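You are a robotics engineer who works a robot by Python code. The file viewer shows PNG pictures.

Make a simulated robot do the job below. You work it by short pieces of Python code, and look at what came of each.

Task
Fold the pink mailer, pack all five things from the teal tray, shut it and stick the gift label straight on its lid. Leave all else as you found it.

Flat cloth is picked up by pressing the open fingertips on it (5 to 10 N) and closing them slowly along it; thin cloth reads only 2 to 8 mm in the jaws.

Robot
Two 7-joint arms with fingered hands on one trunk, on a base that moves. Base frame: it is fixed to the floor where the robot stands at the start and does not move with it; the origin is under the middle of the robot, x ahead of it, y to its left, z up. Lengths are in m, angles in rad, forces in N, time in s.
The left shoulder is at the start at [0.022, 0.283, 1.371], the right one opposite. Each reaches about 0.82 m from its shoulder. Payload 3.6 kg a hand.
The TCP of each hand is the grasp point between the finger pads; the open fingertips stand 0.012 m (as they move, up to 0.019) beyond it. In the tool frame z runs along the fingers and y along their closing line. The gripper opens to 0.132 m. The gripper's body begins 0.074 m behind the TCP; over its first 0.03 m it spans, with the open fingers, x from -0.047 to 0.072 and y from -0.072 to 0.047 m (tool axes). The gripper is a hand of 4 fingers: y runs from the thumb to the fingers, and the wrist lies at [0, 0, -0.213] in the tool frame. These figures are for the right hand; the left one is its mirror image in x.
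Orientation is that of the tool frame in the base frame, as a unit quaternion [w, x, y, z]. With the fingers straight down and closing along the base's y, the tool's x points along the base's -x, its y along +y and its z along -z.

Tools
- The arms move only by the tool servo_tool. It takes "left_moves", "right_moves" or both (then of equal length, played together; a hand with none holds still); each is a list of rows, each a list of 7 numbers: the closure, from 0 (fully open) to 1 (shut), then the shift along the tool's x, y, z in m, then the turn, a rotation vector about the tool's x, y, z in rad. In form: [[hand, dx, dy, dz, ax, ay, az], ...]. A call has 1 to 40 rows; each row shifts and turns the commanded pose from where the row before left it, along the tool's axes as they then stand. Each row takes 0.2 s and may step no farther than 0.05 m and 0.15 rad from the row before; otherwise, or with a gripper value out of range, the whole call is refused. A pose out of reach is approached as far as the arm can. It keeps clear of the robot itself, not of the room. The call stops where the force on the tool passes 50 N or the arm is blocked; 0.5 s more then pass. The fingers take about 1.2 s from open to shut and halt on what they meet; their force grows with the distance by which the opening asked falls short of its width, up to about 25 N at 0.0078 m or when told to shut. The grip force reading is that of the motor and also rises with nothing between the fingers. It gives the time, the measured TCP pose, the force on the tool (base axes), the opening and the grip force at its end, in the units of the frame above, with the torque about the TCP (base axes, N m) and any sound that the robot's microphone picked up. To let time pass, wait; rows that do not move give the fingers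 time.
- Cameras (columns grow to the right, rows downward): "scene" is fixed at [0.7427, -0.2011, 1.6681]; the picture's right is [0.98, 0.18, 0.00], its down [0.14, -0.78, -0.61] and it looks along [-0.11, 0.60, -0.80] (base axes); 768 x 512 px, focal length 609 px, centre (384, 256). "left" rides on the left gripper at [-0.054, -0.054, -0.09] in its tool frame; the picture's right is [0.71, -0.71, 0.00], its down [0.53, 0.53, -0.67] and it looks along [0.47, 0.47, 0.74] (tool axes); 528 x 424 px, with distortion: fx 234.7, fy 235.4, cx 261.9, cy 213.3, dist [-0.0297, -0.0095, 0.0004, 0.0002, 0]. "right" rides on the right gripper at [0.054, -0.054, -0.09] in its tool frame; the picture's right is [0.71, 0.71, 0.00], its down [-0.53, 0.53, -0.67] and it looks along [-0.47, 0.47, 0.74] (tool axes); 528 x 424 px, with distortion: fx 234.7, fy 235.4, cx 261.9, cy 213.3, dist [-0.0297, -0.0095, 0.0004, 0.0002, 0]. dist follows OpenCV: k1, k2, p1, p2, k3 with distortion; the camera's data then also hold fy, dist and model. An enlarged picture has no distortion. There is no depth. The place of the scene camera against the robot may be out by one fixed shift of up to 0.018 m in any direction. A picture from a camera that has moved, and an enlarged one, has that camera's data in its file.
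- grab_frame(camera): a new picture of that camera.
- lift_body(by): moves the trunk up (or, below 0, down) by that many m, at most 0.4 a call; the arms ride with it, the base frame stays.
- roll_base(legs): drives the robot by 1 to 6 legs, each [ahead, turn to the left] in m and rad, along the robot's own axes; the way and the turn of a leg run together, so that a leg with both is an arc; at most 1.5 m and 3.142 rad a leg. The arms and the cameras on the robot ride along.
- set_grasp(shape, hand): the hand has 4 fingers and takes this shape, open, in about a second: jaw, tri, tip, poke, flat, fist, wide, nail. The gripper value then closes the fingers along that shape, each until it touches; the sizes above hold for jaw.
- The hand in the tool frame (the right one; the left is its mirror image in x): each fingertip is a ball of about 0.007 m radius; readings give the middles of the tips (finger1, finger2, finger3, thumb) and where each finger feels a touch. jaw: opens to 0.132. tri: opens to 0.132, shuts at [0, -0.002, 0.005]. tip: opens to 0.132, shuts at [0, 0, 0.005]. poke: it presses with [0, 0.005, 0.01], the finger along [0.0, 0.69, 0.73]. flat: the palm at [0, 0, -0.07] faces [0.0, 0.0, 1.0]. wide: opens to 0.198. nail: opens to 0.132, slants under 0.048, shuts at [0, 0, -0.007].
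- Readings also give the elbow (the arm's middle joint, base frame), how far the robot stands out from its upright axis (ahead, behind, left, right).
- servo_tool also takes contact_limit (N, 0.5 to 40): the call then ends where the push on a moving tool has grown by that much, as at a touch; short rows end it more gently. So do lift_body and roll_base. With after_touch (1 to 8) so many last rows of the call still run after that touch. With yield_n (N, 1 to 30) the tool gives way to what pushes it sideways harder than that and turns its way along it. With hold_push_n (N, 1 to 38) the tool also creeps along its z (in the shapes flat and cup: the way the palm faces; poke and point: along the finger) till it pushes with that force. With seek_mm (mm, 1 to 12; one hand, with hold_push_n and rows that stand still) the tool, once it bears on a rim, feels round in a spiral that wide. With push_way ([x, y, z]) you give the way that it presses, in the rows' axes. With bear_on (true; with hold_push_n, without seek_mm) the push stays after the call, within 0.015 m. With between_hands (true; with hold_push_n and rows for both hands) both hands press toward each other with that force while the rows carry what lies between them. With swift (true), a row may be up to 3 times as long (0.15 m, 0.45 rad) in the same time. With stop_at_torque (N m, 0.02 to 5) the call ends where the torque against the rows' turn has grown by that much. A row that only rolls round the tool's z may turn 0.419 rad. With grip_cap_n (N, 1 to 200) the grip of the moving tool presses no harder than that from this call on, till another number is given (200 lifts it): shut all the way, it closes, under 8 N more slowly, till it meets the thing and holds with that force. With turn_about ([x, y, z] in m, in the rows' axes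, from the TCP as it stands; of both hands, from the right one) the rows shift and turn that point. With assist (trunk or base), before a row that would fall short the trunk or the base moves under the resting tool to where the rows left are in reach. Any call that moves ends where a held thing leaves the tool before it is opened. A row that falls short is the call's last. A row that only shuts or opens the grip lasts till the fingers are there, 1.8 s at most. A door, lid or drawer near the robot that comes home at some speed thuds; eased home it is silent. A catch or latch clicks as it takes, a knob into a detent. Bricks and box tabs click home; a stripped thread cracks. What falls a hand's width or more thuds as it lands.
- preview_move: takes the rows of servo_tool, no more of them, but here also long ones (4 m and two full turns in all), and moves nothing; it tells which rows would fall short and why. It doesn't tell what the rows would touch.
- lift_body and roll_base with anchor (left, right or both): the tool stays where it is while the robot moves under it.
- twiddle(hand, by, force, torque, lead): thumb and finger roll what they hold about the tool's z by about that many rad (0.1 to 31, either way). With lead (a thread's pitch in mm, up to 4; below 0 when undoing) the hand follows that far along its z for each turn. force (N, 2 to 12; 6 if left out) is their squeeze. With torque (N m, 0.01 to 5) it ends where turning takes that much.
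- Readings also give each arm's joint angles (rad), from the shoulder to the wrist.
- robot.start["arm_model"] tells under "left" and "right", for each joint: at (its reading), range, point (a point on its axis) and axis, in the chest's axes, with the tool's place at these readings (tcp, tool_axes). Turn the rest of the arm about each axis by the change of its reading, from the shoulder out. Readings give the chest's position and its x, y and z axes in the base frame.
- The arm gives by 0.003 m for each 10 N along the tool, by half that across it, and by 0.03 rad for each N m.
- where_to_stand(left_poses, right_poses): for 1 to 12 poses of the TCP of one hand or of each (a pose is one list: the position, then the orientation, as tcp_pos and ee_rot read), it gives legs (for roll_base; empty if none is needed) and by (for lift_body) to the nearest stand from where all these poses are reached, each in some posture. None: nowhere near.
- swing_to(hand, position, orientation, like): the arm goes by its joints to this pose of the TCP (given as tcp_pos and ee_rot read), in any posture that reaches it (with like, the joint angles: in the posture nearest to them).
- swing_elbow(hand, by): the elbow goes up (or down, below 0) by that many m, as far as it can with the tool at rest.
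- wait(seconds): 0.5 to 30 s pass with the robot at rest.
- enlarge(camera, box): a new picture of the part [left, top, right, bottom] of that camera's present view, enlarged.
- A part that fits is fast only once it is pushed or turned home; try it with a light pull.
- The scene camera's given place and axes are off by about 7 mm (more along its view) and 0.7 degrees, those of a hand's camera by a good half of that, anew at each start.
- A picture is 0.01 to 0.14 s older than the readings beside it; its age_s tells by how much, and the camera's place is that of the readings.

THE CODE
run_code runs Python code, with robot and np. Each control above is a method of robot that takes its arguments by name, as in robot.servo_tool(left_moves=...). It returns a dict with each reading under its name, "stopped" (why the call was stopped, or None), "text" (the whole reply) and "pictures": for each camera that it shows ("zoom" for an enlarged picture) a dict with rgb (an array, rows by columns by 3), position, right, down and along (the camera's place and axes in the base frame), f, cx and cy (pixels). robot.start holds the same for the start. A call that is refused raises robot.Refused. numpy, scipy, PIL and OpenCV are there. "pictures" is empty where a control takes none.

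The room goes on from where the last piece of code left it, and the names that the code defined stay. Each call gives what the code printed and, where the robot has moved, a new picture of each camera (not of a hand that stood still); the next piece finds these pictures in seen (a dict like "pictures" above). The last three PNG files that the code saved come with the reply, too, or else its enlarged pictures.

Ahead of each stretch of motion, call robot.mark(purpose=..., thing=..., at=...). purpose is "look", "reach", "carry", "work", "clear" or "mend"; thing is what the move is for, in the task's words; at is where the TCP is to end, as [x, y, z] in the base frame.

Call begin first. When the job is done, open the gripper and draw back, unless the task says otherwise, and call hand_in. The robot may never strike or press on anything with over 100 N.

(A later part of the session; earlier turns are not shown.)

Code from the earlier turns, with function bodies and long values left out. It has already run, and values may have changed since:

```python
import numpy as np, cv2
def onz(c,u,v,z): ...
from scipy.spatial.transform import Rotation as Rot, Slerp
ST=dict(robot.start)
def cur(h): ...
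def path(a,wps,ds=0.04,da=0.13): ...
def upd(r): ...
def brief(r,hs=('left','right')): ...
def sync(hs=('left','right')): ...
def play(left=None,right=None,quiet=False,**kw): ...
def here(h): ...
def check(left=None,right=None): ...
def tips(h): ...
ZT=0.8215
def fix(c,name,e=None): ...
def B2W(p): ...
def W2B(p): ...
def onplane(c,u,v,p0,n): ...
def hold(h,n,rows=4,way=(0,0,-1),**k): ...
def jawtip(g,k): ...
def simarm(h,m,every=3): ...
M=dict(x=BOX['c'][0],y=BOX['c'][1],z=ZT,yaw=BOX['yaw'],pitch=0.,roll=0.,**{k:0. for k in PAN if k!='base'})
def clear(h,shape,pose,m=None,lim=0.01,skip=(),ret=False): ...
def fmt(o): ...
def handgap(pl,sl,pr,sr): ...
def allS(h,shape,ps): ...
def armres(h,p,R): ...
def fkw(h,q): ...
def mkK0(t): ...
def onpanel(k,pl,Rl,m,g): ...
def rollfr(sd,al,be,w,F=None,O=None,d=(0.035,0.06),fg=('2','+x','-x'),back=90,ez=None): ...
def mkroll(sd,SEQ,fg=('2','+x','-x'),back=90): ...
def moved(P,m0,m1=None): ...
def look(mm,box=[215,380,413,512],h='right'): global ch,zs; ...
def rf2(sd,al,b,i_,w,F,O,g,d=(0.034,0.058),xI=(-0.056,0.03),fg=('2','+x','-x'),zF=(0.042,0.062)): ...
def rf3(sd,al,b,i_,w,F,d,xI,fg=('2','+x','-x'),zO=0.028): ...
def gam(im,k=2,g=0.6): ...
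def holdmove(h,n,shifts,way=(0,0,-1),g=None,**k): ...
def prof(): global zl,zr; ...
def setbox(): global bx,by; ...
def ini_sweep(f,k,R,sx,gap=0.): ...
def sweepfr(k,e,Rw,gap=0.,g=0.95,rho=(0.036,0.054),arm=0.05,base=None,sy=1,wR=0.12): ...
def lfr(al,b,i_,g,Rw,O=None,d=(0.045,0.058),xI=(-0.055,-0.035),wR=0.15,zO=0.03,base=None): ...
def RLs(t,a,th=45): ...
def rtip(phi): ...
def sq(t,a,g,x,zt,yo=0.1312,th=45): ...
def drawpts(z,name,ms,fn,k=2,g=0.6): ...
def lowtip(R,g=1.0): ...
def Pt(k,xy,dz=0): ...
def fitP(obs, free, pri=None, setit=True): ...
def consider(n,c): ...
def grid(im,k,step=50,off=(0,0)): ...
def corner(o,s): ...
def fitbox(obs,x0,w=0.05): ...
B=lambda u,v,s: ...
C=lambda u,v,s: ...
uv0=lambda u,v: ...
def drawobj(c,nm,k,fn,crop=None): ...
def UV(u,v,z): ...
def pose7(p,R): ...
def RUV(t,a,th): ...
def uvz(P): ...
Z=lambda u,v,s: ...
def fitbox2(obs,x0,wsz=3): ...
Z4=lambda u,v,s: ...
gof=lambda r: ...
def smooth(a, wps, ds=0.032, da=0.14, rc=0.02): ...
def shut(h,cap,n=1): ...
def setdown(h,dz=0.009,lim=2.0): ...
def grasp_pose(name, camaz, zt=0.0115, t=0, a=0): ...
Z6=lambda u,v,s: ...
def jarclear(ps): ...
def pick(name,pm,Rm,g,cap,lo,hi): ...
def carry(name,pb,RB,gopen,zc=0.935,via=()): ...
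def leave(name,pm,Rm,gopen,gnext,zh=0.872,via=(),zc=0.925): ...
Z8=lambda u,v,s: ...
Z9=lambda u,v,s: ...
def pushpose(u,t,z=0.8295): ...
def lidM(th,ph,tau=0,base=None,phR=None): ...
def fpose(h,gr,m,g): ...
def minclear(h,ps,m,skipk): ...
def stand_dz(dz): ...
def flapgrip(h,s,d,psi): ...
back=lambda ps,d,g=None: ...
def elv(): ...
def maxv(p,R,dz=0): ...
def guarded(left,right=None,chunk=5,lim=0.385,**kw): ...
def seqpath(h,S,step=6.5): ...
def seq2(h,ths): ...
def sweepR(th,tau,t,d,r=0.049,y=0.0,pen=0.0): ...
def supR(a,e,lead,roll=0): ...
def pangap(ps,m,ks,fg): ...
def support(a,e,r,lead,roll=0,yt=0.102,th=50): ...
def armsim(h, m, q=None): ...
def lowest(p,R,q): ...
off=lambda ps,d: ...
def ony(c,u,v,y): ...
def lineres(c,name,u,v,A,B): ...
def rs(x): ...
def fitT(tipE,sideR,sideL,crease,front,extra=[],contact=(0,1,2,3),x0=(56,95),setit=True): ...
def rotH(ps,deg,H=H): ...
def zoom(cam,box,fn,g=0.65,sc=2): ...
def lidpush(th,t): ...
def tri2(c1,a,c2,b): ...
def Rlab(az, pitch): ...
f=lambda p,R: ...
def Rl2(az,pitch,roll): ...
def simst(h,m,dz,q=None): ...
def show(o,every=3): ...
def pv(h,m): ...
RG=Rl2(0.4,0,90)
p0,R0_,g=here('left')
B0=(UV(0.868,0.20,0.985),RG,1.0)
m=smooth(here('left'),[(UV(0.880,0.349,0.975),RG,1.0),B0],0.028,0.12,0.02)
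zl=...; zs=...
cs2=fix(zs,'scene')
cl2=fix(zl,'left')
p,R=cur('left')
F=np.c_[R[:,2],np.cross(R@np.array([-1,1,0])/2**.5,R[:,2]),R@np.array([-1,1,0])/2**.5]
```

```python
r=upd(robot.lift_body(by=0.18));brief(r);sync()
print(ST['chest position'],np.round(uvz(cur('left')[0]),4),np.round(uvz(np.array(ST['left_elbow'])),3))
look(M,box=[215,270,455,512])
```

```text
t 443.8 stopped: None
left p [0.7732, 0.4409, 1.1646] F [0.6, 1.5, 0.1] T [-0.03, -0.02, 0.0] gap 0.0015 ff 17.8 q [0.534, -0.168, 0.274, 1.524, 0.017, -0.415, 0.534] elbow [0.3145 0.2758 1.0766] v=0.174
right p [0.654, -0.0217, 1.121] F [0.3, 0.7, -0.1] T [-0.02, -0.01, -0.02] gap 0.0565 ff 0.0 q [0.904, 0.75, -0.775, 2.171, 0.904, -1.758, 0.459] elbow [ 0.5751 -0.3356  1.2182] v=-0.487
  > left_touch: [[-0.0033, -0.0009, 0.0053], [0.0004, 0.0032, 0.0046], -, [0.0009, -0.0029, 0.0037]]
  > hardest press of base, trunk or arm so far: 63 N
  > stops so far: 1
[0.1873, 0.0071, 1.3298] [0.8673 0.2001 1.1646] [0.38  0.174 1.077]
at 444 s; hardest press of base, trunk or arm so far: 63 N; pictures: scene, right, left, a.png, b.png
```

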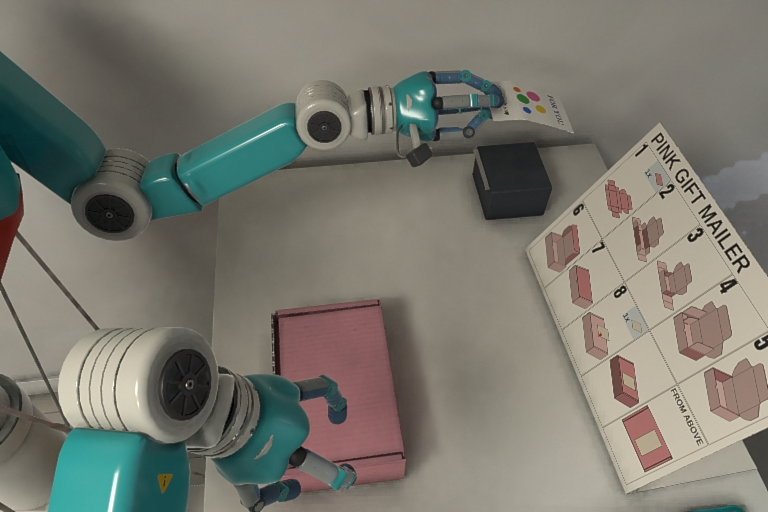

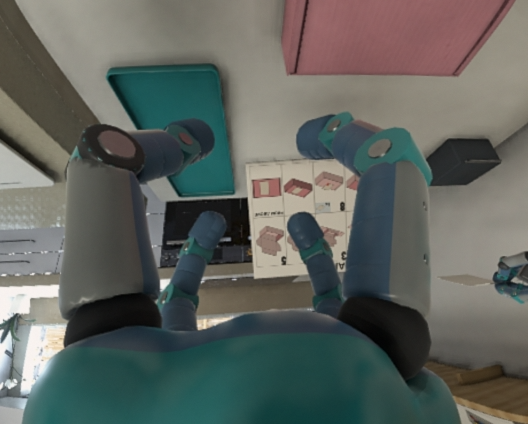

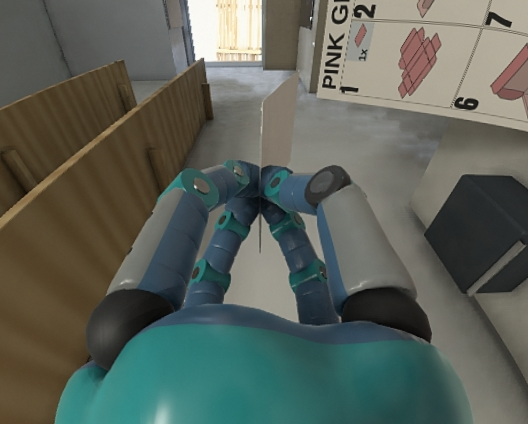

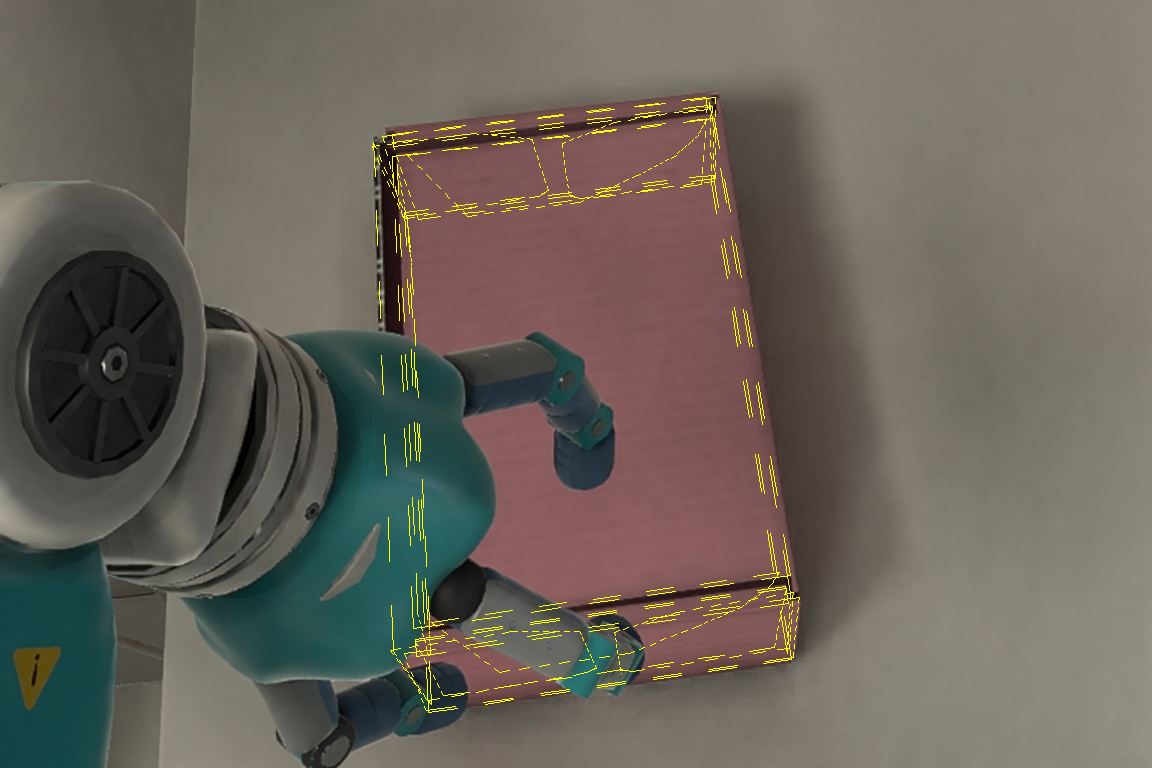

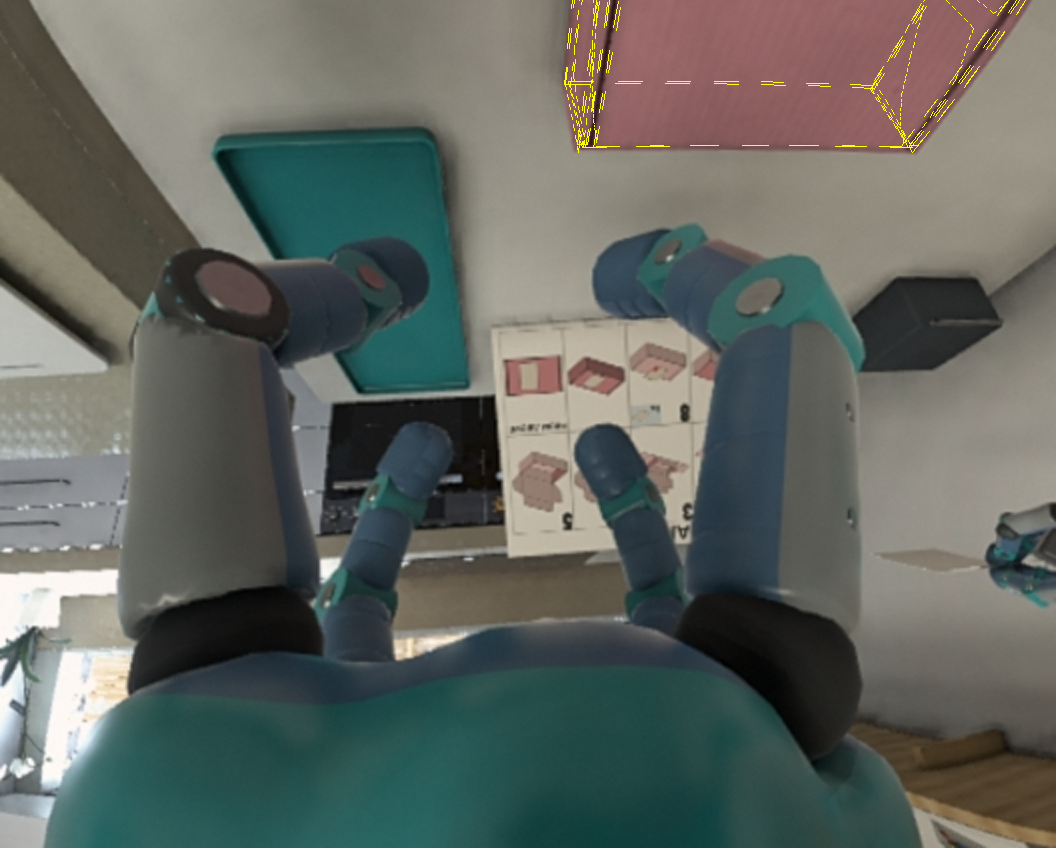

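```python
ZL=0.0728;YL=-0.0204
LAB=np.array([(-0.0052,0.0387,0),(-0.006,-0.0371,0),(0.102,-0.0389,-0.0263),(0.104,0.0364,-0.0263)])
def Lpose(x,h,al,g=1.0,dy=0,daz=0):
    R=Rl2(M['yaw']-16.7+1.3+daz,al,90);return (B2W([x,YL+dy,ZL+h]),R,g)
def labpts(ps):
    R=ps[1];up=R@np.array([-1,1,0])/2**.5;F=np.c_[R[:,2],np.cross(up,R[:,2]),up];return ps[0]+LAB@F.T
for al in (10,15,20,25):
    for h in (0.022,0.026,0.030,0.034,0.038):
        o=clear('left','jaw',Lpose(-0.048,h,al),M,0.02);o2=clear('left','jaw',Lpose(-0.048,h+0.004,al,gof(0.016)),M,0.02)
        print(al,h,'min %.4f'%min(o.values()),min(o,key=o.get),'open %.4f'%min(o2.values()))
    print('   free',np.round([W2B(p) for p in labpts(Lpose(0,0,al))]-np.array([0,YL,ZL]),4).tolist())
```

```text
10 0.022 min -0.0046 ('t_m', 'front') open -0.0038
10 0.026 min -0.0006 ('t_m', 'front') open -0.0002
10 0.03 min 0.0033 ('t_m', 'front') open 0.0036
10 0.034 min 0.0073 ('t_m', 'front') open 0.0076
10 0.038 min 0.0113 ('t_m', 'front') open 0.0115
   free [[-0.006, 0.0386, 0.0009], [-0.0051, -0.0372, 0.001], [0.0967, -0.0367, -0.0436], [0.097, 0.0386, -0.044]]
15 0.022 min -0.0010 ('t_m', 'front') open -0.0004
15 0.026 min 0.0029 ('t_m', 'front') open 0.0036
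15 0.03 min 0.0068 ('t_m', 'front') open 0.0075
15 0.034 min 0.0107 ('t_m', 'front') open 0.0114
15 0.038 min 0.0147 ('t_m', 'front') open 0.0153
   free [[-0.0059, 0.0386, 0.0013], [-0.005, -0.0372, 0.0016], [0.0926, -0.0368, -0.0518], [0.0928, 0.0385, -0.0523]]
20 0.022 min 0.0027 ('t_m', 'front') open 0.0025
20 0.026 min 0.0065 ('t_m', 'front') open 0.0065
20 0.03 min 0.0104 ('t_m', 'front') open 0.0105
20 0.034 min 0.0143 ('t_m', 'front') open 0.0145
20 0.038 min 0.0183 ('t_m', 'front') open 0.0184
   free [[-0.0058, 0.0386, 0.0018], [-0.0048, -0.0372, 0.0021], [0.0877, -0.0369, -0.0596], [0.0879, 0.0384, -0.0603]]
25 0.022 min 0.0054 ('t_m', 'lid') open 0.0045
25 0.026 min 0.0094 ('t_m', 'lid') open 0.0085
25 0.03 min 0.0134 ('t_m', 'lid') open 0.0125
25 0.034 min 0.0174 ('t_m', 'lid') open 0.0165
Traceback (most recent call last):
  File "code287", line 11, in <module>
    print(al,h,'min %.4f'%min(o.values()),min(o,key=o.get),'open %.4f'%min(o2.values()))
                          ~~~^^^^^^^^^^^^
ValueError: min() iterable argument is empty
at 444 s; hardest press of base, trunk or arm so far: 63 N; pictures: none, as the robot has not moved
```

```python
HV=Lpose(-0.0357,0.063,15,dy=-0.0008)
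gP=gof(0.038)
def Rpress(x,z,t=8,g=gP,y=YL):
    R=RLs(t,0,-135);return (B2W([x,y,z])-R@(jawtip(g,'t')+jawtip(g,'+x'))/2,R,g)
RP0=Rpress(0.048,0.135)
mL=smooth(here('left'),[off(HV,(0.015,0.03,0.04)),HV],0.035,0.12,0.03)
n=len(mL)
mR=[here('right')]*4+smooth(here('right'),[off(RP0,(0.01,-0.02,0.06)),RP0],0.028,0.12,0.03)
print(n,len(mR))
N_=max(n,len(mR));mL=mL+[mL[-1]]*(N_-n);mR=mR+[mR[-1]]*(N_-len(mR))
for a,b in zip(mL,mR):
    W,Rr,Nn=allS('right','jaw',b);P=labpts(a);Q=np.array([P[0]*(1-s)*(1-t)+P[1]*(1-s)*t+P[2]*s*t+P[3]*s*(1-t) for s in np.linspace(0,1,8) for t in np.linspace(0,1,6)])+[0,0,0.005]
    print(np.round(W2B(a[0]),3),np.round(W2B(b[0]),3),handgap(a,'jaw',b,'jaw'),'label-R %.3f'%(np.linalg.norm(W[:,None]-Q[None],axis=2)-Rr[:,None]).min(),'label z %.3f'%(P[:,2].min()-ZT))
simarm('left',mL,3);simarm('right',mR,4);check(left=mL,right=mR)
FL=Lpose(-0.0445,0.028,15,dy=-0.0008);RP1=Rpress(0.043,ZL+0.006)
print(handgap(FL,'jaw',RP1,'jaw'),fmt(clear('right','jaw',RP1,M,0.015)))
check(left=mL+[FL,off(FL,(-0.05,0.0,0.005)),off(FL,(-0.05,0.1,0.04))],right=mR+[RP1]*3)
```

```text
14 15
[0.223 0.211 0.334] [-0.024 -0.178  0.3  ] (np.float64(0.275), 'cam', '2_m') label-R 0.378 label z 0.307
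[0.2   0.192 0.319] [-0.024 -0.178  0.3  ] (np.float64(0.249), 'cam', '2_m') label-R 0.350 label z 0.289
[0.178 0.174 0.305] [-0.024 -0.178  0.3  ] (np.float64(0.225), 'cam', '2_m') label-R 0.323 label z 0.273
[0.155 0.154 0.29 ] [-0.024 -0.178  0.3  ] (np.float64(0.201), 'cam', '2_d') label-R 0.296 label z 0.255
[0.133 0.136 0.275] [-0.015 -0.167  0.292] (np.float64(0.167), 'cam', '2_d') label-R 0.256 label z 0.239
[0.11  0.117 0.26 ] [-0.001 -0.149  0.279] (np.float64(0.13), 'cam', '2_d') label-R 0.207 label z 0.221
[0.088 0.099 0.246] [ 0.013 -0.131  0.267] (np.float64(0.088), 'cam', '+x_m') label-R 0.162 label z 0.205
[0.066 0.08  0.232] [ 0.027 -0.113  0.255] (np.float64(0.055), 'cam', '+x_m') label-R 0.121 label z 0.188
[0.042 0.061 0.217] [ 0.041 -0.095  0.242] (np.float64(0.046), 'cam', '+x_m') label-R 0.086 label z 0.171
[0.021 0.043 0.203] [ 0.055 -0.078  0.23 ] (np.float64(0.046), '-x_m', '+x_m') label-R 0.047 label z 0.154
[-0.002  0.024  0.187] [ 0.069 -0.06   0.217] (np.float64(0.041), '-x_m', '+x_m') label-R 0.033 label z 0.137
[-0.021  0.004  0.169] [ 0.079 -0.042  0.199] (np.float64(0.051), '-x_d', '+x_d') label-R 0.043 label z 0.117
[-0.032 -0.015  0.145] [ 0.079 -0.031  0.177] (np.float64(0.063), '2_d', '+x_d') label-R 0.051 label z 0.092
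[-0.036 -0.021  0.136] [ 0.075 -0.023  0.153] (np.float64(0.061), '2_d', '+x_d') label-R 0.037 label z 0.083
[-0.036 -0.021  0.136] [ 0.074 -0.02   0.144] (np.float64(0.055), '2_m', 'cam') label-R 0.028 label z 0.083
0 [ 0.49 -0.22  0.27  1.56 -0.02 -0.42  0.53] e0.0000 elbow u0.366 v0.162 z1.071
3 [ 0.25 -0.37  0.08  1.72 -0.31 -0.43  0.7 ] e0.0000 elbow u0.295 v0.120 z1.055
6 [ 0.01 -0.37 -0.23  1.78 -0.77 -0.47  1.17] e0.0000 elbow u0.232 v0.116 z1.043
9 [-0.18 -0.37 -0.49  1.75 -1.18 -0.55  1.57] e0.0000 elbow u0.181 v0.110 z1.045
12 [-0.24 -0.37 -0.66  1.53 -1.57 -0.66  2.01] e0.0000 elbow u0.162 v0.105 z1.049
14 [-0.23 -0.37 -0.67  1.49 -1.61 -0.68  2.07] e0.0000 elbow u0.166 v0.106 z1.048
0 [ 0.9   0.75 -0.78  2.17  0.9  -1.75  0.45] e0.0000 elbow u0.455 v-0.489 z1.216
4 [ 0.92  0.71 -0.8   2.1   0.9  -1.74  0.44] e0.0000 elbow u0.462 v-0.476 z1.215
8 [ 1.05  0.43 -0.92  1.6   0.9  -1.67  0.33] e0.0000 elbow u0.498 v-0.385 z1.214
12 [ 1.16  0.12 -0.98  0.98  0.91 -1.5   0.14] e0.0000 elbow u0.503 v-0.282 z1.220
14 [ 1.14  0.06 -1.01  0.9   0.88 -1.43  0.14] e0.0002 elbow u0.495 v-0.267 z1.208
PREVIEW: every row is in reach
(np.float64(0.04), '2_m', 'cam') +x_d/lid:-1 t_d/lid:-1
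PREVIEW: every row is in reach
at 444 s; hardest press of base, trunk or arm so far: 63 N; pictures: scene
```

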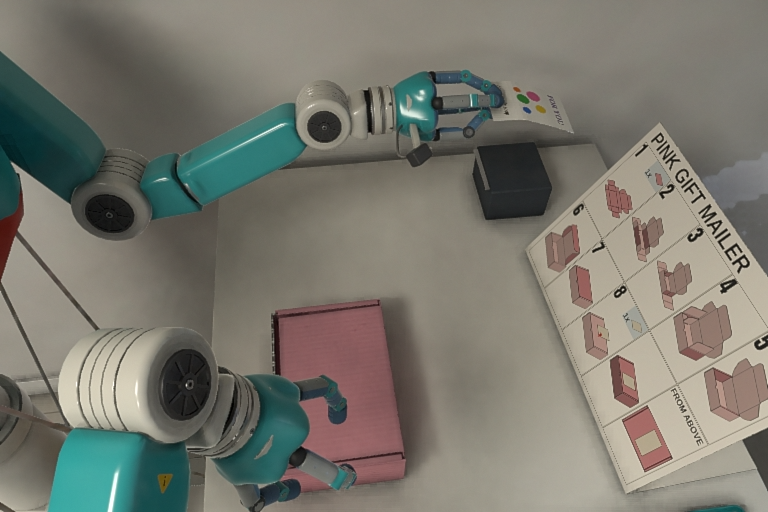

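```python
mR=[here('right')]*2+mR;mL=mL+[mL[-1]]*2
print(min(handgap(a,'jaw',b,'jaw')[0] for a,b in zip(mL,mR)))
if check(left=mL,right=mR):
    robot.mark(purpose='carry',thing='gift label',at=[float(x) for x in FL[0]])
    r=play(left=mL,right=mR)
    print(np.round(W2B(cur('left')[0]),4),np.round(W2B(HV[0]),4),np.round(np.degrees(Rot.from_matrix(cur('left')[1]@HV[1].T).as_rotvec()),2))
    zr=zoom('right',[130,0,400,217],'a.png',g=0.8,sc=2)
    zl=zoom('left',[130,0,430,280],'b.png',g=0.8,sc=2)
    zs=zoom('scene',[215,290,455,500],'c.png',g=0.8,sc=1.5)
```

```text
0.055
PREVIEW: every row is in reach
t 448.5 stopped: None
left p [0.5922, 0.1232, 0.9593] F [0.0, -1.1, 0.5] T [0.01, 0.0, 0.0] gap 0.0022 ff 17.4 q [0.035, -0.133, -0.93, 1.513, -1.278, -1.044, 2.122] elbow [0.1706 0.2288 1.0256] v=0.170
right p [0.6984, 0.1577, 0.9662] F [-0.2, 0.2, 0.4] T [-0.03, 0.0, -0.01] gap 0.0614 ff 0.0 q [1.14, 0.066, -1.004, 0.913, 0.871, -1.447, 0.145] elbow [ 0.5509 -0.1148  1.2079] v=-0.268
  > left_touch: [[-0.0027, -0.0008, 0.0045], [0.0002, 0.0031, 0.0047], -, [-0.0006, -0.0038, 0.0033]]
  > left joints allow a turn about the tool's z of: [6.283, 0.0]
  > right joints allow a turn about the tool's z of: [2.967, -3.142]
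  > hardest press of base, trunk or arm so far: 63 N
  > stops so far: 1
[-0.0358 -0.0209  0.1378] [-0.0357 -0.0212  0.1358] [-0.28 -0.1  -0.04]
at 448 s; hardest press of base, trunk or arm so far: 63 N; pictures: scene, right, left, a.png, b.png, c.png
```

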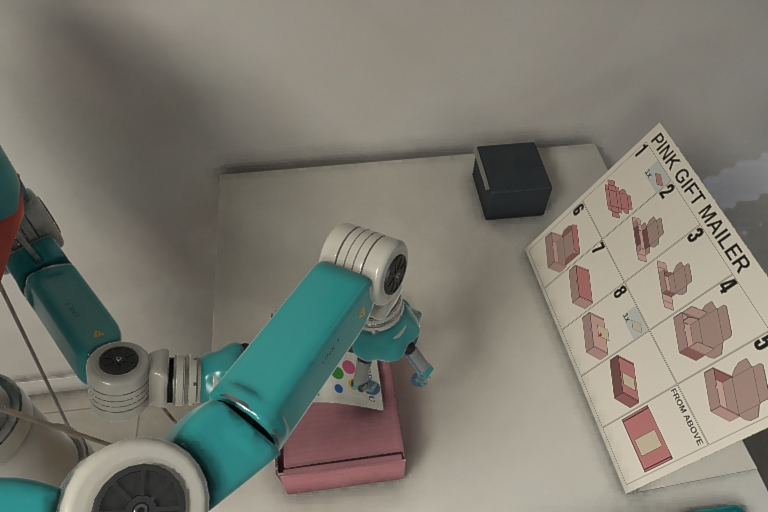

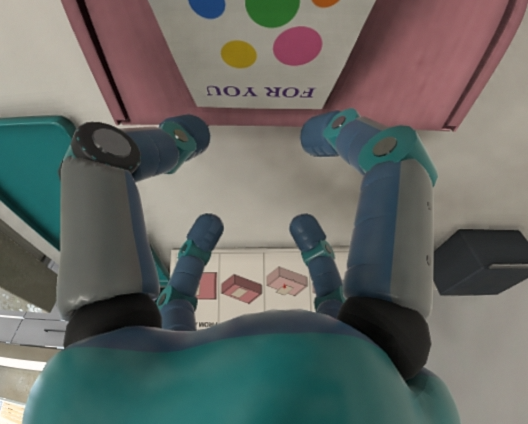

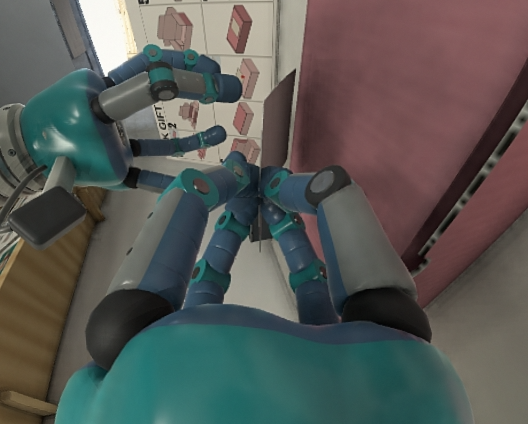

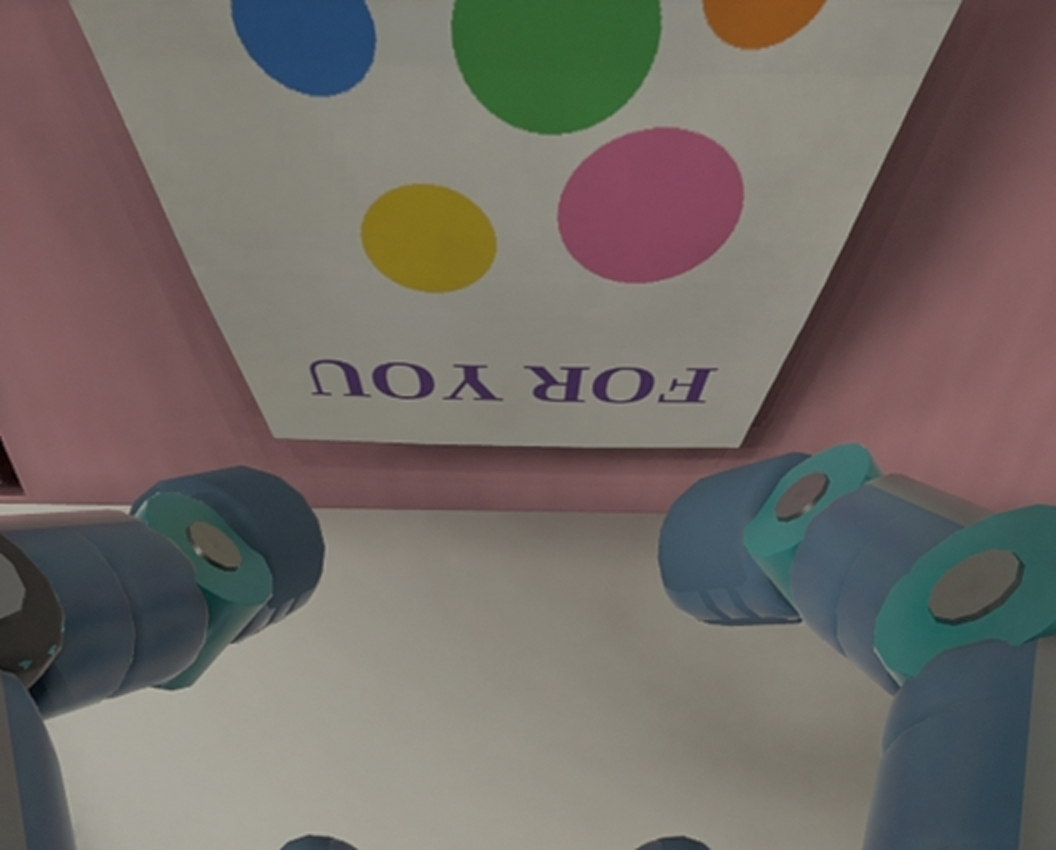

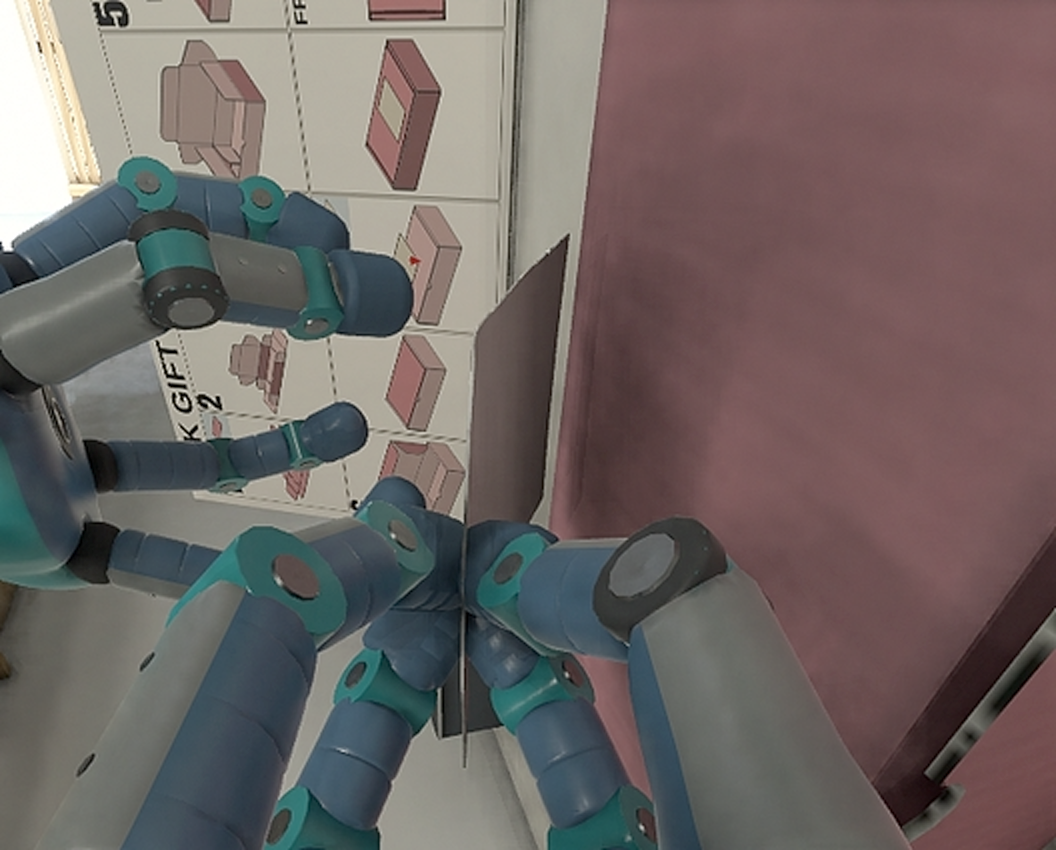

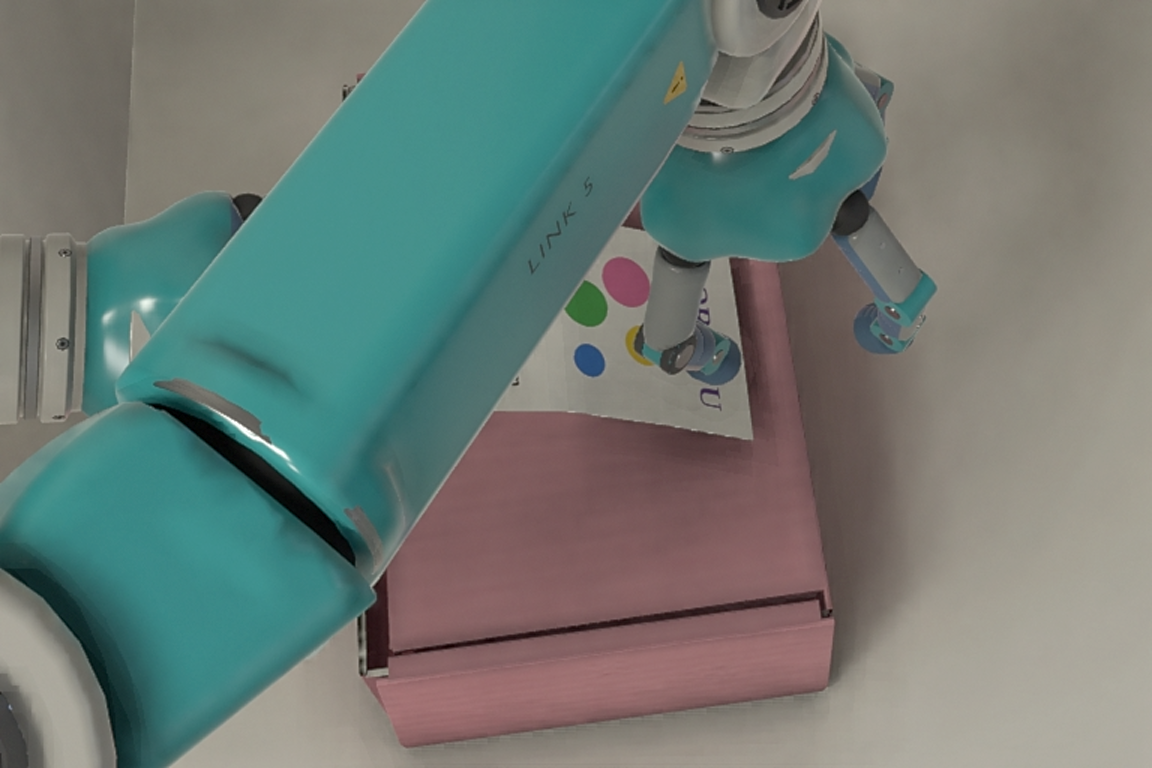

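```python
cr=fix(zr,'right');cl2=fix(zl,'left');cs2=fix(zs,'scene')
fr,e1=tri2(cr,(273/2,437/2),cl2,(569/2,234/2));fl,e2=tri2(cr,(741/2,448/2),cl2,(542/2,497/2));fr2,e3=tri2(cr,(273/2,437/2),cs2,(753/1.5,440/1.5))
print(np.round([W2B(fr),W2B(fl),W2B(fr2)],4),round(e1,4),round(e2,4),round(e3,4))
zf=W2B(fr)[2]/2+W2B(fl)[2]/2
a,b=[W2B(onz(cr,u/2,v/2,ZT+zf)) for u,v in((273,437),(741,448))];print('far edge',np.round(a,4),np.round(b,4),'angle %.2f'%np.degrees(np.arctan2(-(b-a)[0],(b-a)[1])))
a,b=[W2B(onz(cr,u/2,v/2,ZT+0.0722)) for u,v in((60,503),(650,513))];print('back edge',np.round(a,4),np.round(b,4),'angle %.2f'%np.degrees(np.arctan2(-(b-a)[0],(b-a)[1])))
z1=zoom('right',[50,0,230,144],'a.png',g=0.8,sc=2);z2=zoom('right',[350,0,528,143],'b.png',g=0.8,sc=2)
a,b=[W2B(onz(cs2,u/1.5,v/1.5,ZT+0.0722)) for u,v in((777,265),(829,595))];print('scene back edge',np.round(a,4),np.round(b,4),'angle %.2f'%np.degrees(np.arctan2(-(a-b)[0],(a-b)[1])))
a,b=[W2B(onz(cs2,u/1.5,v/1.5,ZT+zf)) for u,v in((730,259),(753,440))];print('scene far edge',np.round(a,4),np.round(b,4),'angle %.2f'%np.degrees(np.arctan2(-(a-b)[0],(a-b)[1])))
a,b=[W2B(onz(cs2,u/1.5,v/1.5,ZT+0.0722)) for u,v in((389,651),(823,591))];print('scene lid right edge',np.round(a,4),np.round(b,4),'angle %.2f'%np.degrees(np.arctan2((b-a)[1],(b-a)[0])))
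```

```text
[[ 0.058  -0.0591  0.0857]
 [ 0.06    0.017   0.0851]
 [ 0.0583 -0.0584  0.085 ]] 0.0016 0.0023 0.0008
far edge [ 0.0577 -0.0584  0.0854] [0.0592 0.0179 0.0854] angle -1.12
back edge [ 0.0769 -0.1051  0.0722] [0.0785 0.0066 0.0722] angle -0.79
scene back edge [0.0786 0.0153 0.0722] [ 0.0774 -0.112   0.0722] angle -0.53
scene far edge [0.0603 0.0134 0.0854] [ 0.0586 -0.0583  0.0854] angle -1.37
scene lid right edge [-0.0732 -0.1099  0.0722] [ 0.0756 -0.1104  0.0722] angle -0.17
at 448 s; hardest press of base, trunk or arm so far: 63 N; pictures: a.png, b.png
```

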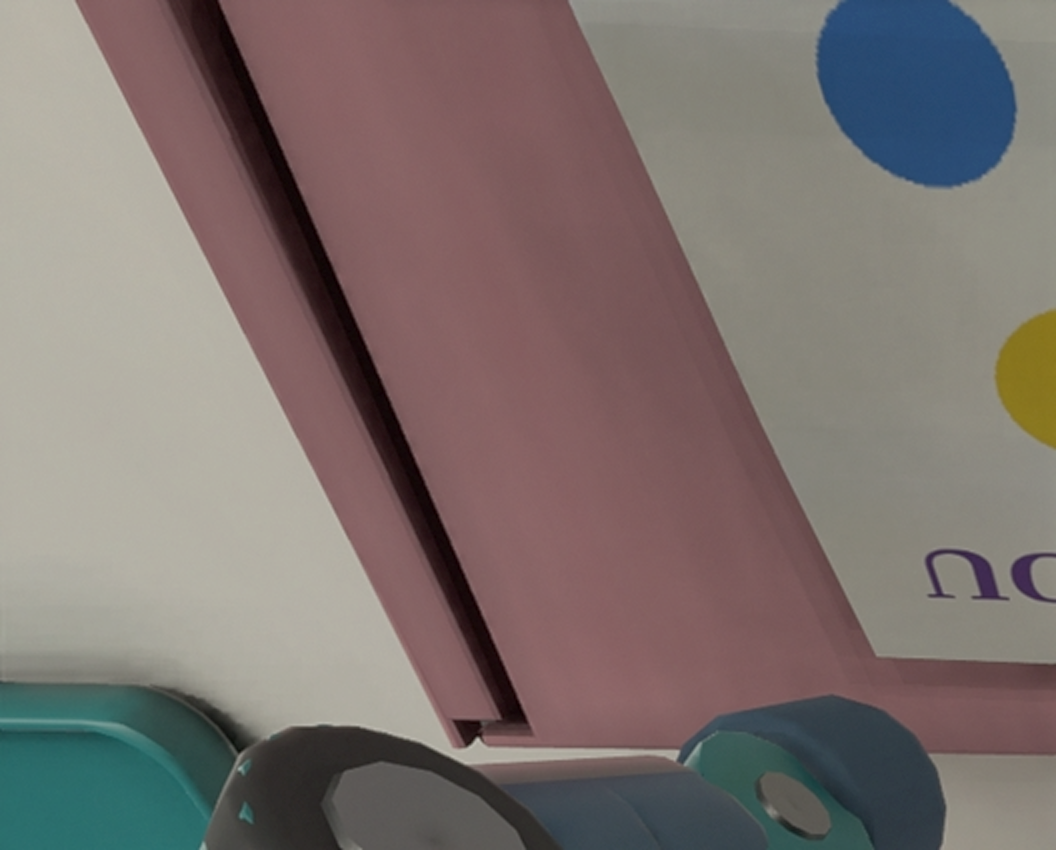

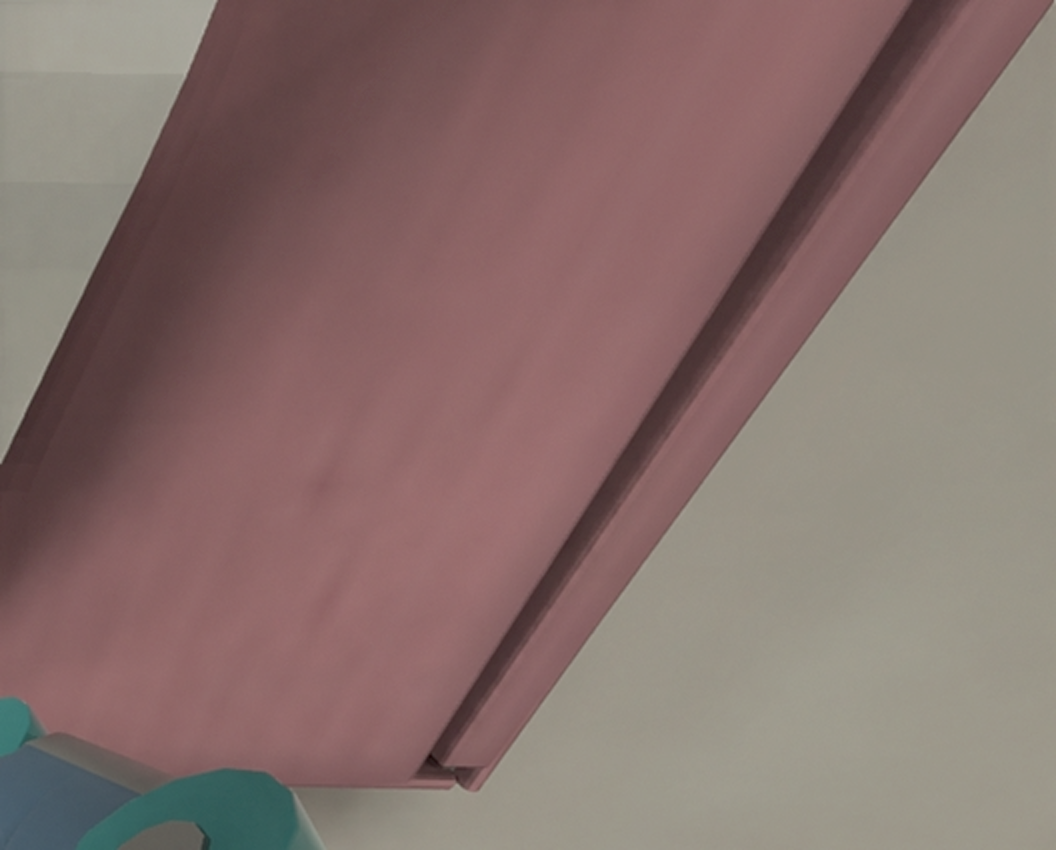

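```python
def LP_(x,h): return Lpose(x,h-0.0015,15,dy=-0.0018,daz=0.6)
mL=[LP_(-0.036,0.057),LP_(-0.0362,0.052),LP_(-0.0405,0.044),LP_(-0.044,0.036),LP_(-0.0455,0.031),LP_(-0.046,0.028)]
RP2=Rpress(0.044,0.098)
mR=path(here('right'),[RP2],0.0065)
print(len(mR),fmt(clear('left','jaw',mL[-1],M,0.01)),handgap(mL[-1],'jaw',RP1,'jaw'))
if check(left=mL,right=mR):
    r=play(left=mL,right=mR,contact_limit=4)
    print(np.round(W2B(cur('left')[0]),4),np.round([W2B(t) for t in tips('right')],4))
    zr=zoom('right',[100,0,430,265],'a.png',g=0.8,sc=2)
    zl=zoom('left',[130,0,430,280],'b.png',g=0.8,sc=2)
    zs=zoom('scene',[215,290,455,500],'c.png',g=0.8,sc=1.5)
```

```text
6 t_m/front:3 +x_m/front:3 t_m/lid:4 t_m/tuck:5 +x_m/lid:5 +x_m/tuck:5 t_p/front:6 +x_p/front:7 +x_d/lid:8 t_d/lid:8 (np.float64(0.042), '2_m', 'cam')
PREVIEW: every row is in reach
t 450.7 stopped: None
left p [0.5826, 0.1169, 0.9224] F [-0.6, -0.1, -0.6] T [-0.03, 0.0, -0.02] gap 0.0018 ff 17.6 q [0.073, -0.112, -0.998, 1.381, -1.309, -1.091, 2.293] elbow [0.1778 0.2375 1.0249] v=0.176
right p [0.6943, 0.1569, 0.9281] F [0.2, -0.2, -0.3] T [0.06, 0.0, 0.02] gap 0.0614 ff 0.1 q [1.098, 0.019, -1.03, 0.812, 0.841, -1.356, 0.115] elbow [ 0.54   -0.1086  1.1935] v=-0.259
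  > left_touch: [[-0.0026, 0.0001, 0.0045], [-0.0007, 0.0017, 0.0051], -, [0.0, -0.0025, 0.0038]]
  > left joints allow a turn about the tool's z of: [6.109, -0.524]
  > right joints allow a turn about the tool's z of: [2.967, -3.142]
  > hardest press of base, trunk or arm so far: 63 N
  > stops so far: 1
[-0.047  -0.0238  0.1009] [[ 0.046   0.0052  0.0977]
 [ 0.0986  0.0043  0.1053]
 [ 0.0976 -0.0483  0.1055]
 [ 0.0454 -0.0481  0.0979]]
at 451 s; hardest press of base, trunk or arm so far: 63 N; pictures: scene, right, left, a.png, b.png, c.png
```

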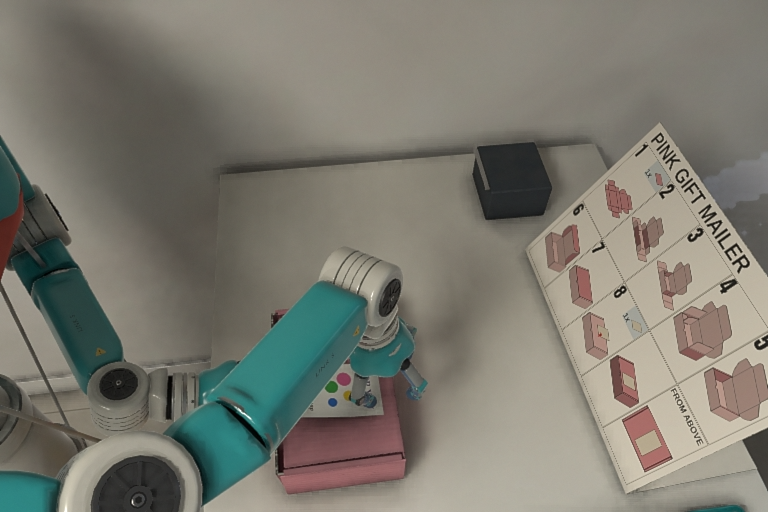

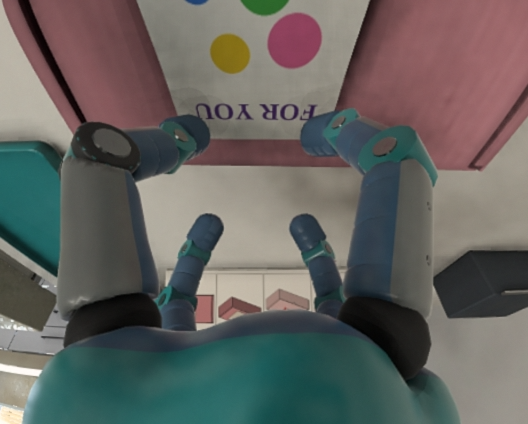

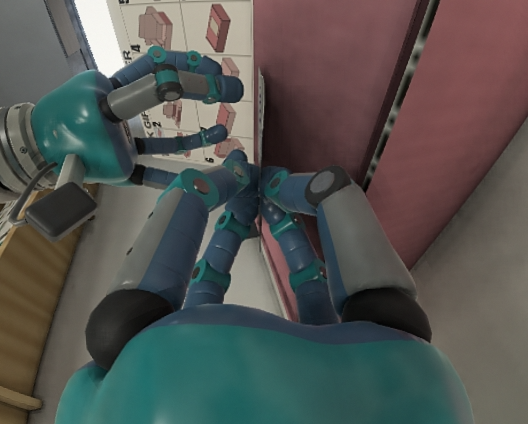

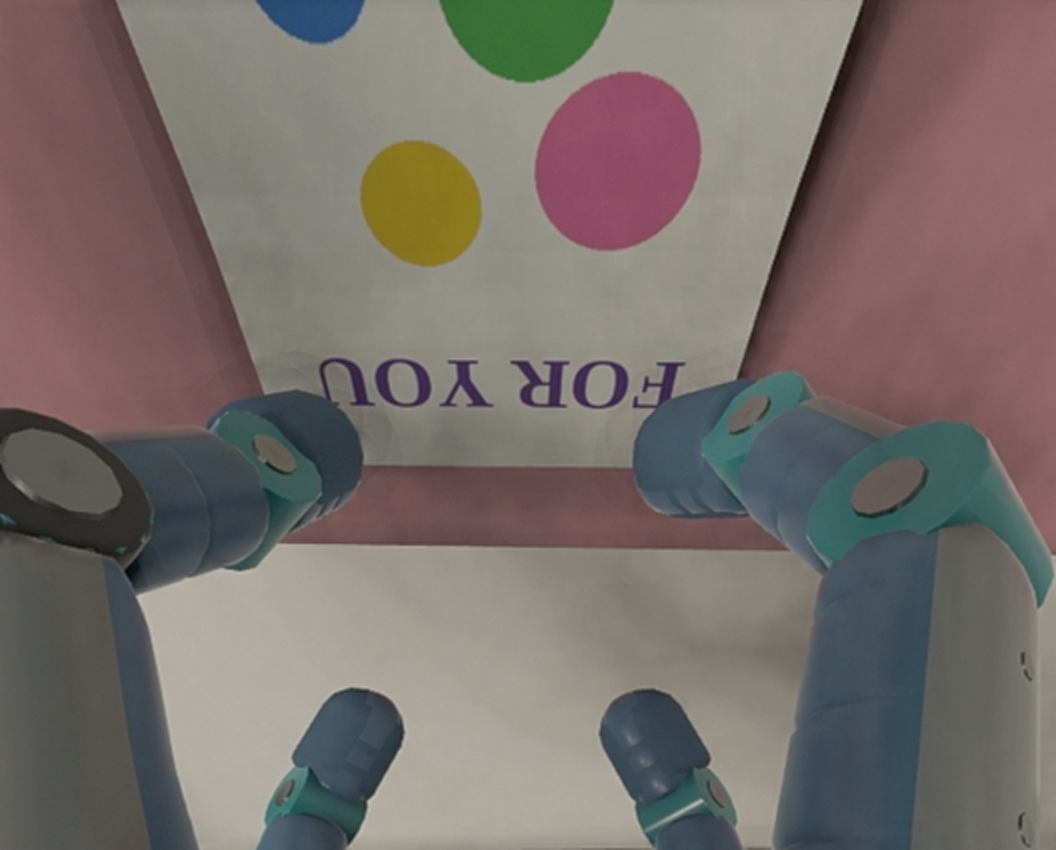

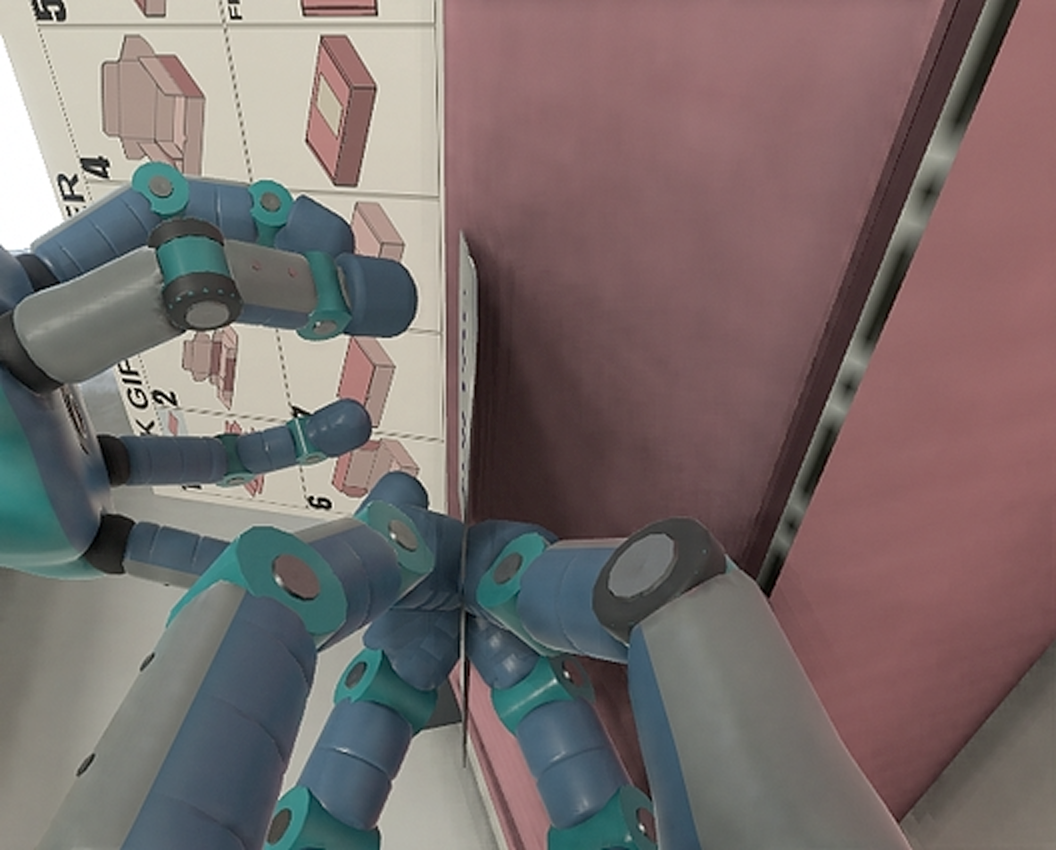

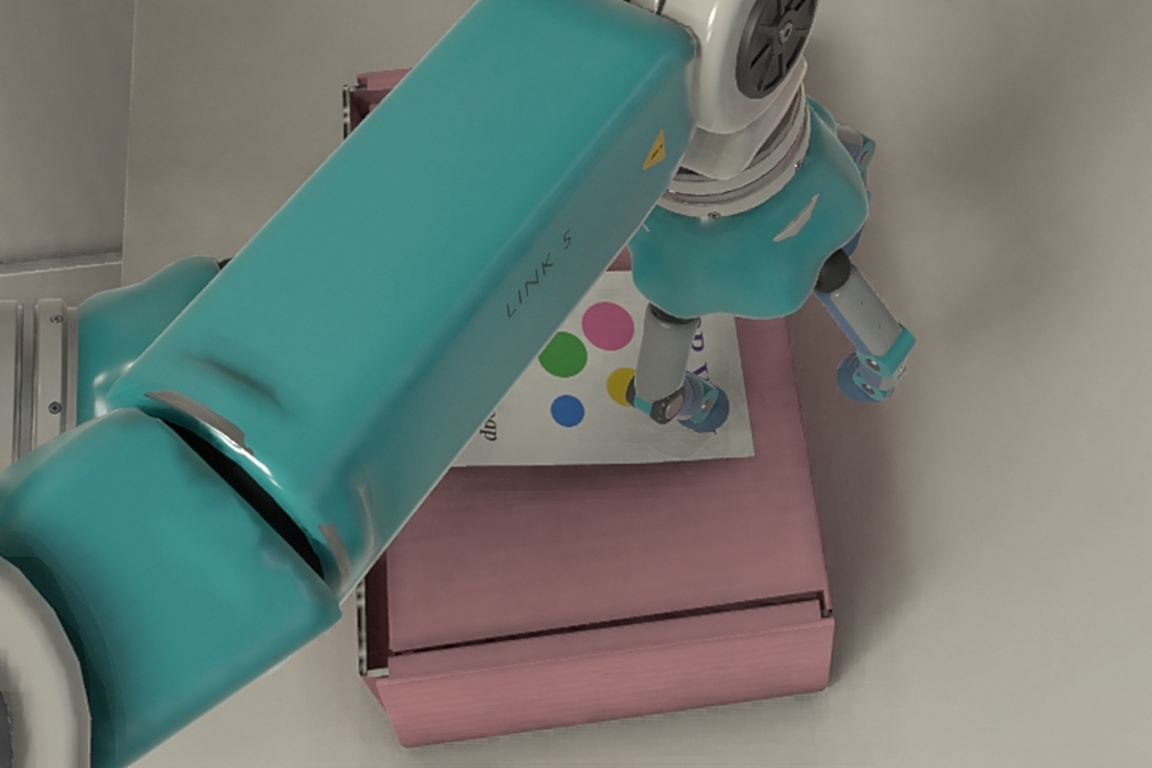

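```python
cr=fix(zr,'right');cs2=fix(zs,'scene')
def edge(c,sc,pts,z,nm,along='y'):
    a,b=[W2B(onz(c,u/sc,v/sc,ZT+z)) for u,v in pts];d=b-a
    an=np.degrees(np.arctan(-d[0]/d[1])) if along=='y' else np.degrees(np.arctan(d[1]/d[0]));print(nm,np.round(a,4),np.round(b,4),'angle %.2f'%an)
edge(cr,2,((365,465),(630,467)),0.0728,'R far');edge(cr,2,((290,544),(810,550)),0.0722,'R back')
edge(cs2,1.5,((735,317),(754,456)),0.0728,'S far');edge(cs2,1.5,((785,318),(829,595)),0.0722,'S back')
```

```text
R far [ 0.0594 -0.0448  0.0728] [0.0595 0.0038 0.0728] angle -0.15
R back [ 0.0782 -0.0633  0.0722] [0.0791 0.0433 0.0722] angle -0.47
S far [ 0.0598 -0.0041  0.0728] [ 0.059  -0.0589  0.0728] angle -0.84
S back [ 0.0782 -0.0068  0.0722] [ 0.0774 -0.112   0.0722] angle -0.46
at 451 s; hardest press of base, trunk or arm so far: 63 N; pictures: none, as the robot has not moved
```

```python
RP1=Rpress(0.040,ZL+0.002)
robot.mark(purpose='work',thing='gift label: press its far end on',at=[float(x) for x in Rpress(0.040,ZL+0.006)[0]])
mR=path(here('right'),[Rpress(0.040,0.088),RP1],0.005)
if check(right=mR):
    r=play(right=mR,contact_limit=4,quiet=True);print(r['stopped'],ST['right_ft_force'],np.round([W2B(t) for t in tips('right')],4))
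    r=hold('right',10,rows=4);print(np.round([W2B(t) for t in tips('right')],4),ST['left_ft_force'],r.get('left_touch'))
    zr=zoom('right',[100,0,430,265],'a.png',g=0.8,sc=2)
    zl=zoom('left',[130,0,430,280],'b.png',g=0.8,sc=2)
    zs=zoom('scene',[215,290,455,500],'c.png',g=0.8,sc=1.5)
```

```text
PREVIEW: every row is in reach
stopped in row 6 (right hand): the force on the tool changed by as much as was asked; the commanded pose now lies on the row's line, as far along as the tool got [0.5, -0.3, 1.4] [[ 0.0414  0.0081  0.0826]
 [ 0.0936  0.0063  0.09  ]
 [ 0.0926 -0.0463  0.0902]
 [ 0.0405 -0.0461  0.0826]]
t 453.8 stopped: None
right p [0.6889, 0.1567, 0.9109] F [-1.4, -0.9, 11.1] T [-0.06, 0.32, 0.04] gap 0.0619 ff 0.0 q [1.079, -0.002, -1.031, 0.768, 0.834, -1.321, 0.094] elbow [ 0.5344 -0.1038  1.189 ] v=-0.253
  > left_touch: [[-0.0023, -0.0008, 0.0046], [0.0001, 0.003, 0.0054], -, [-0.0005, -0.0031, 0.0041]]
  > right_touch: [[0.0368, -0.0042, 0.0115], -, -, [0.0036, -0.0415, 0.0121]]
  > right joints allow a turn about the tool's z of: [2.967, -3.142]
  > hardest press of base, trunk or arm so far: 63 N
  > stops so far: 1
[[ 0.0406  0.006   0.0812]
 [ 0.0933  0.006   0.0879]
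 [ 0.0925 -0.0466  0.088 ]
 [ 0.0403 -0.0466  0.0809]] [1.4, 0.1, -0.6] [[-0.0023, -0.0008, 0.0046], [0.0001, 0.003, 0.0054], None, [-0.0005, -0.0031, 0.0041]]
at 454 s; hardest press of base, trunk or arm so far: 63 N; pictures: scene, right, a.png, b.png, c.png
```

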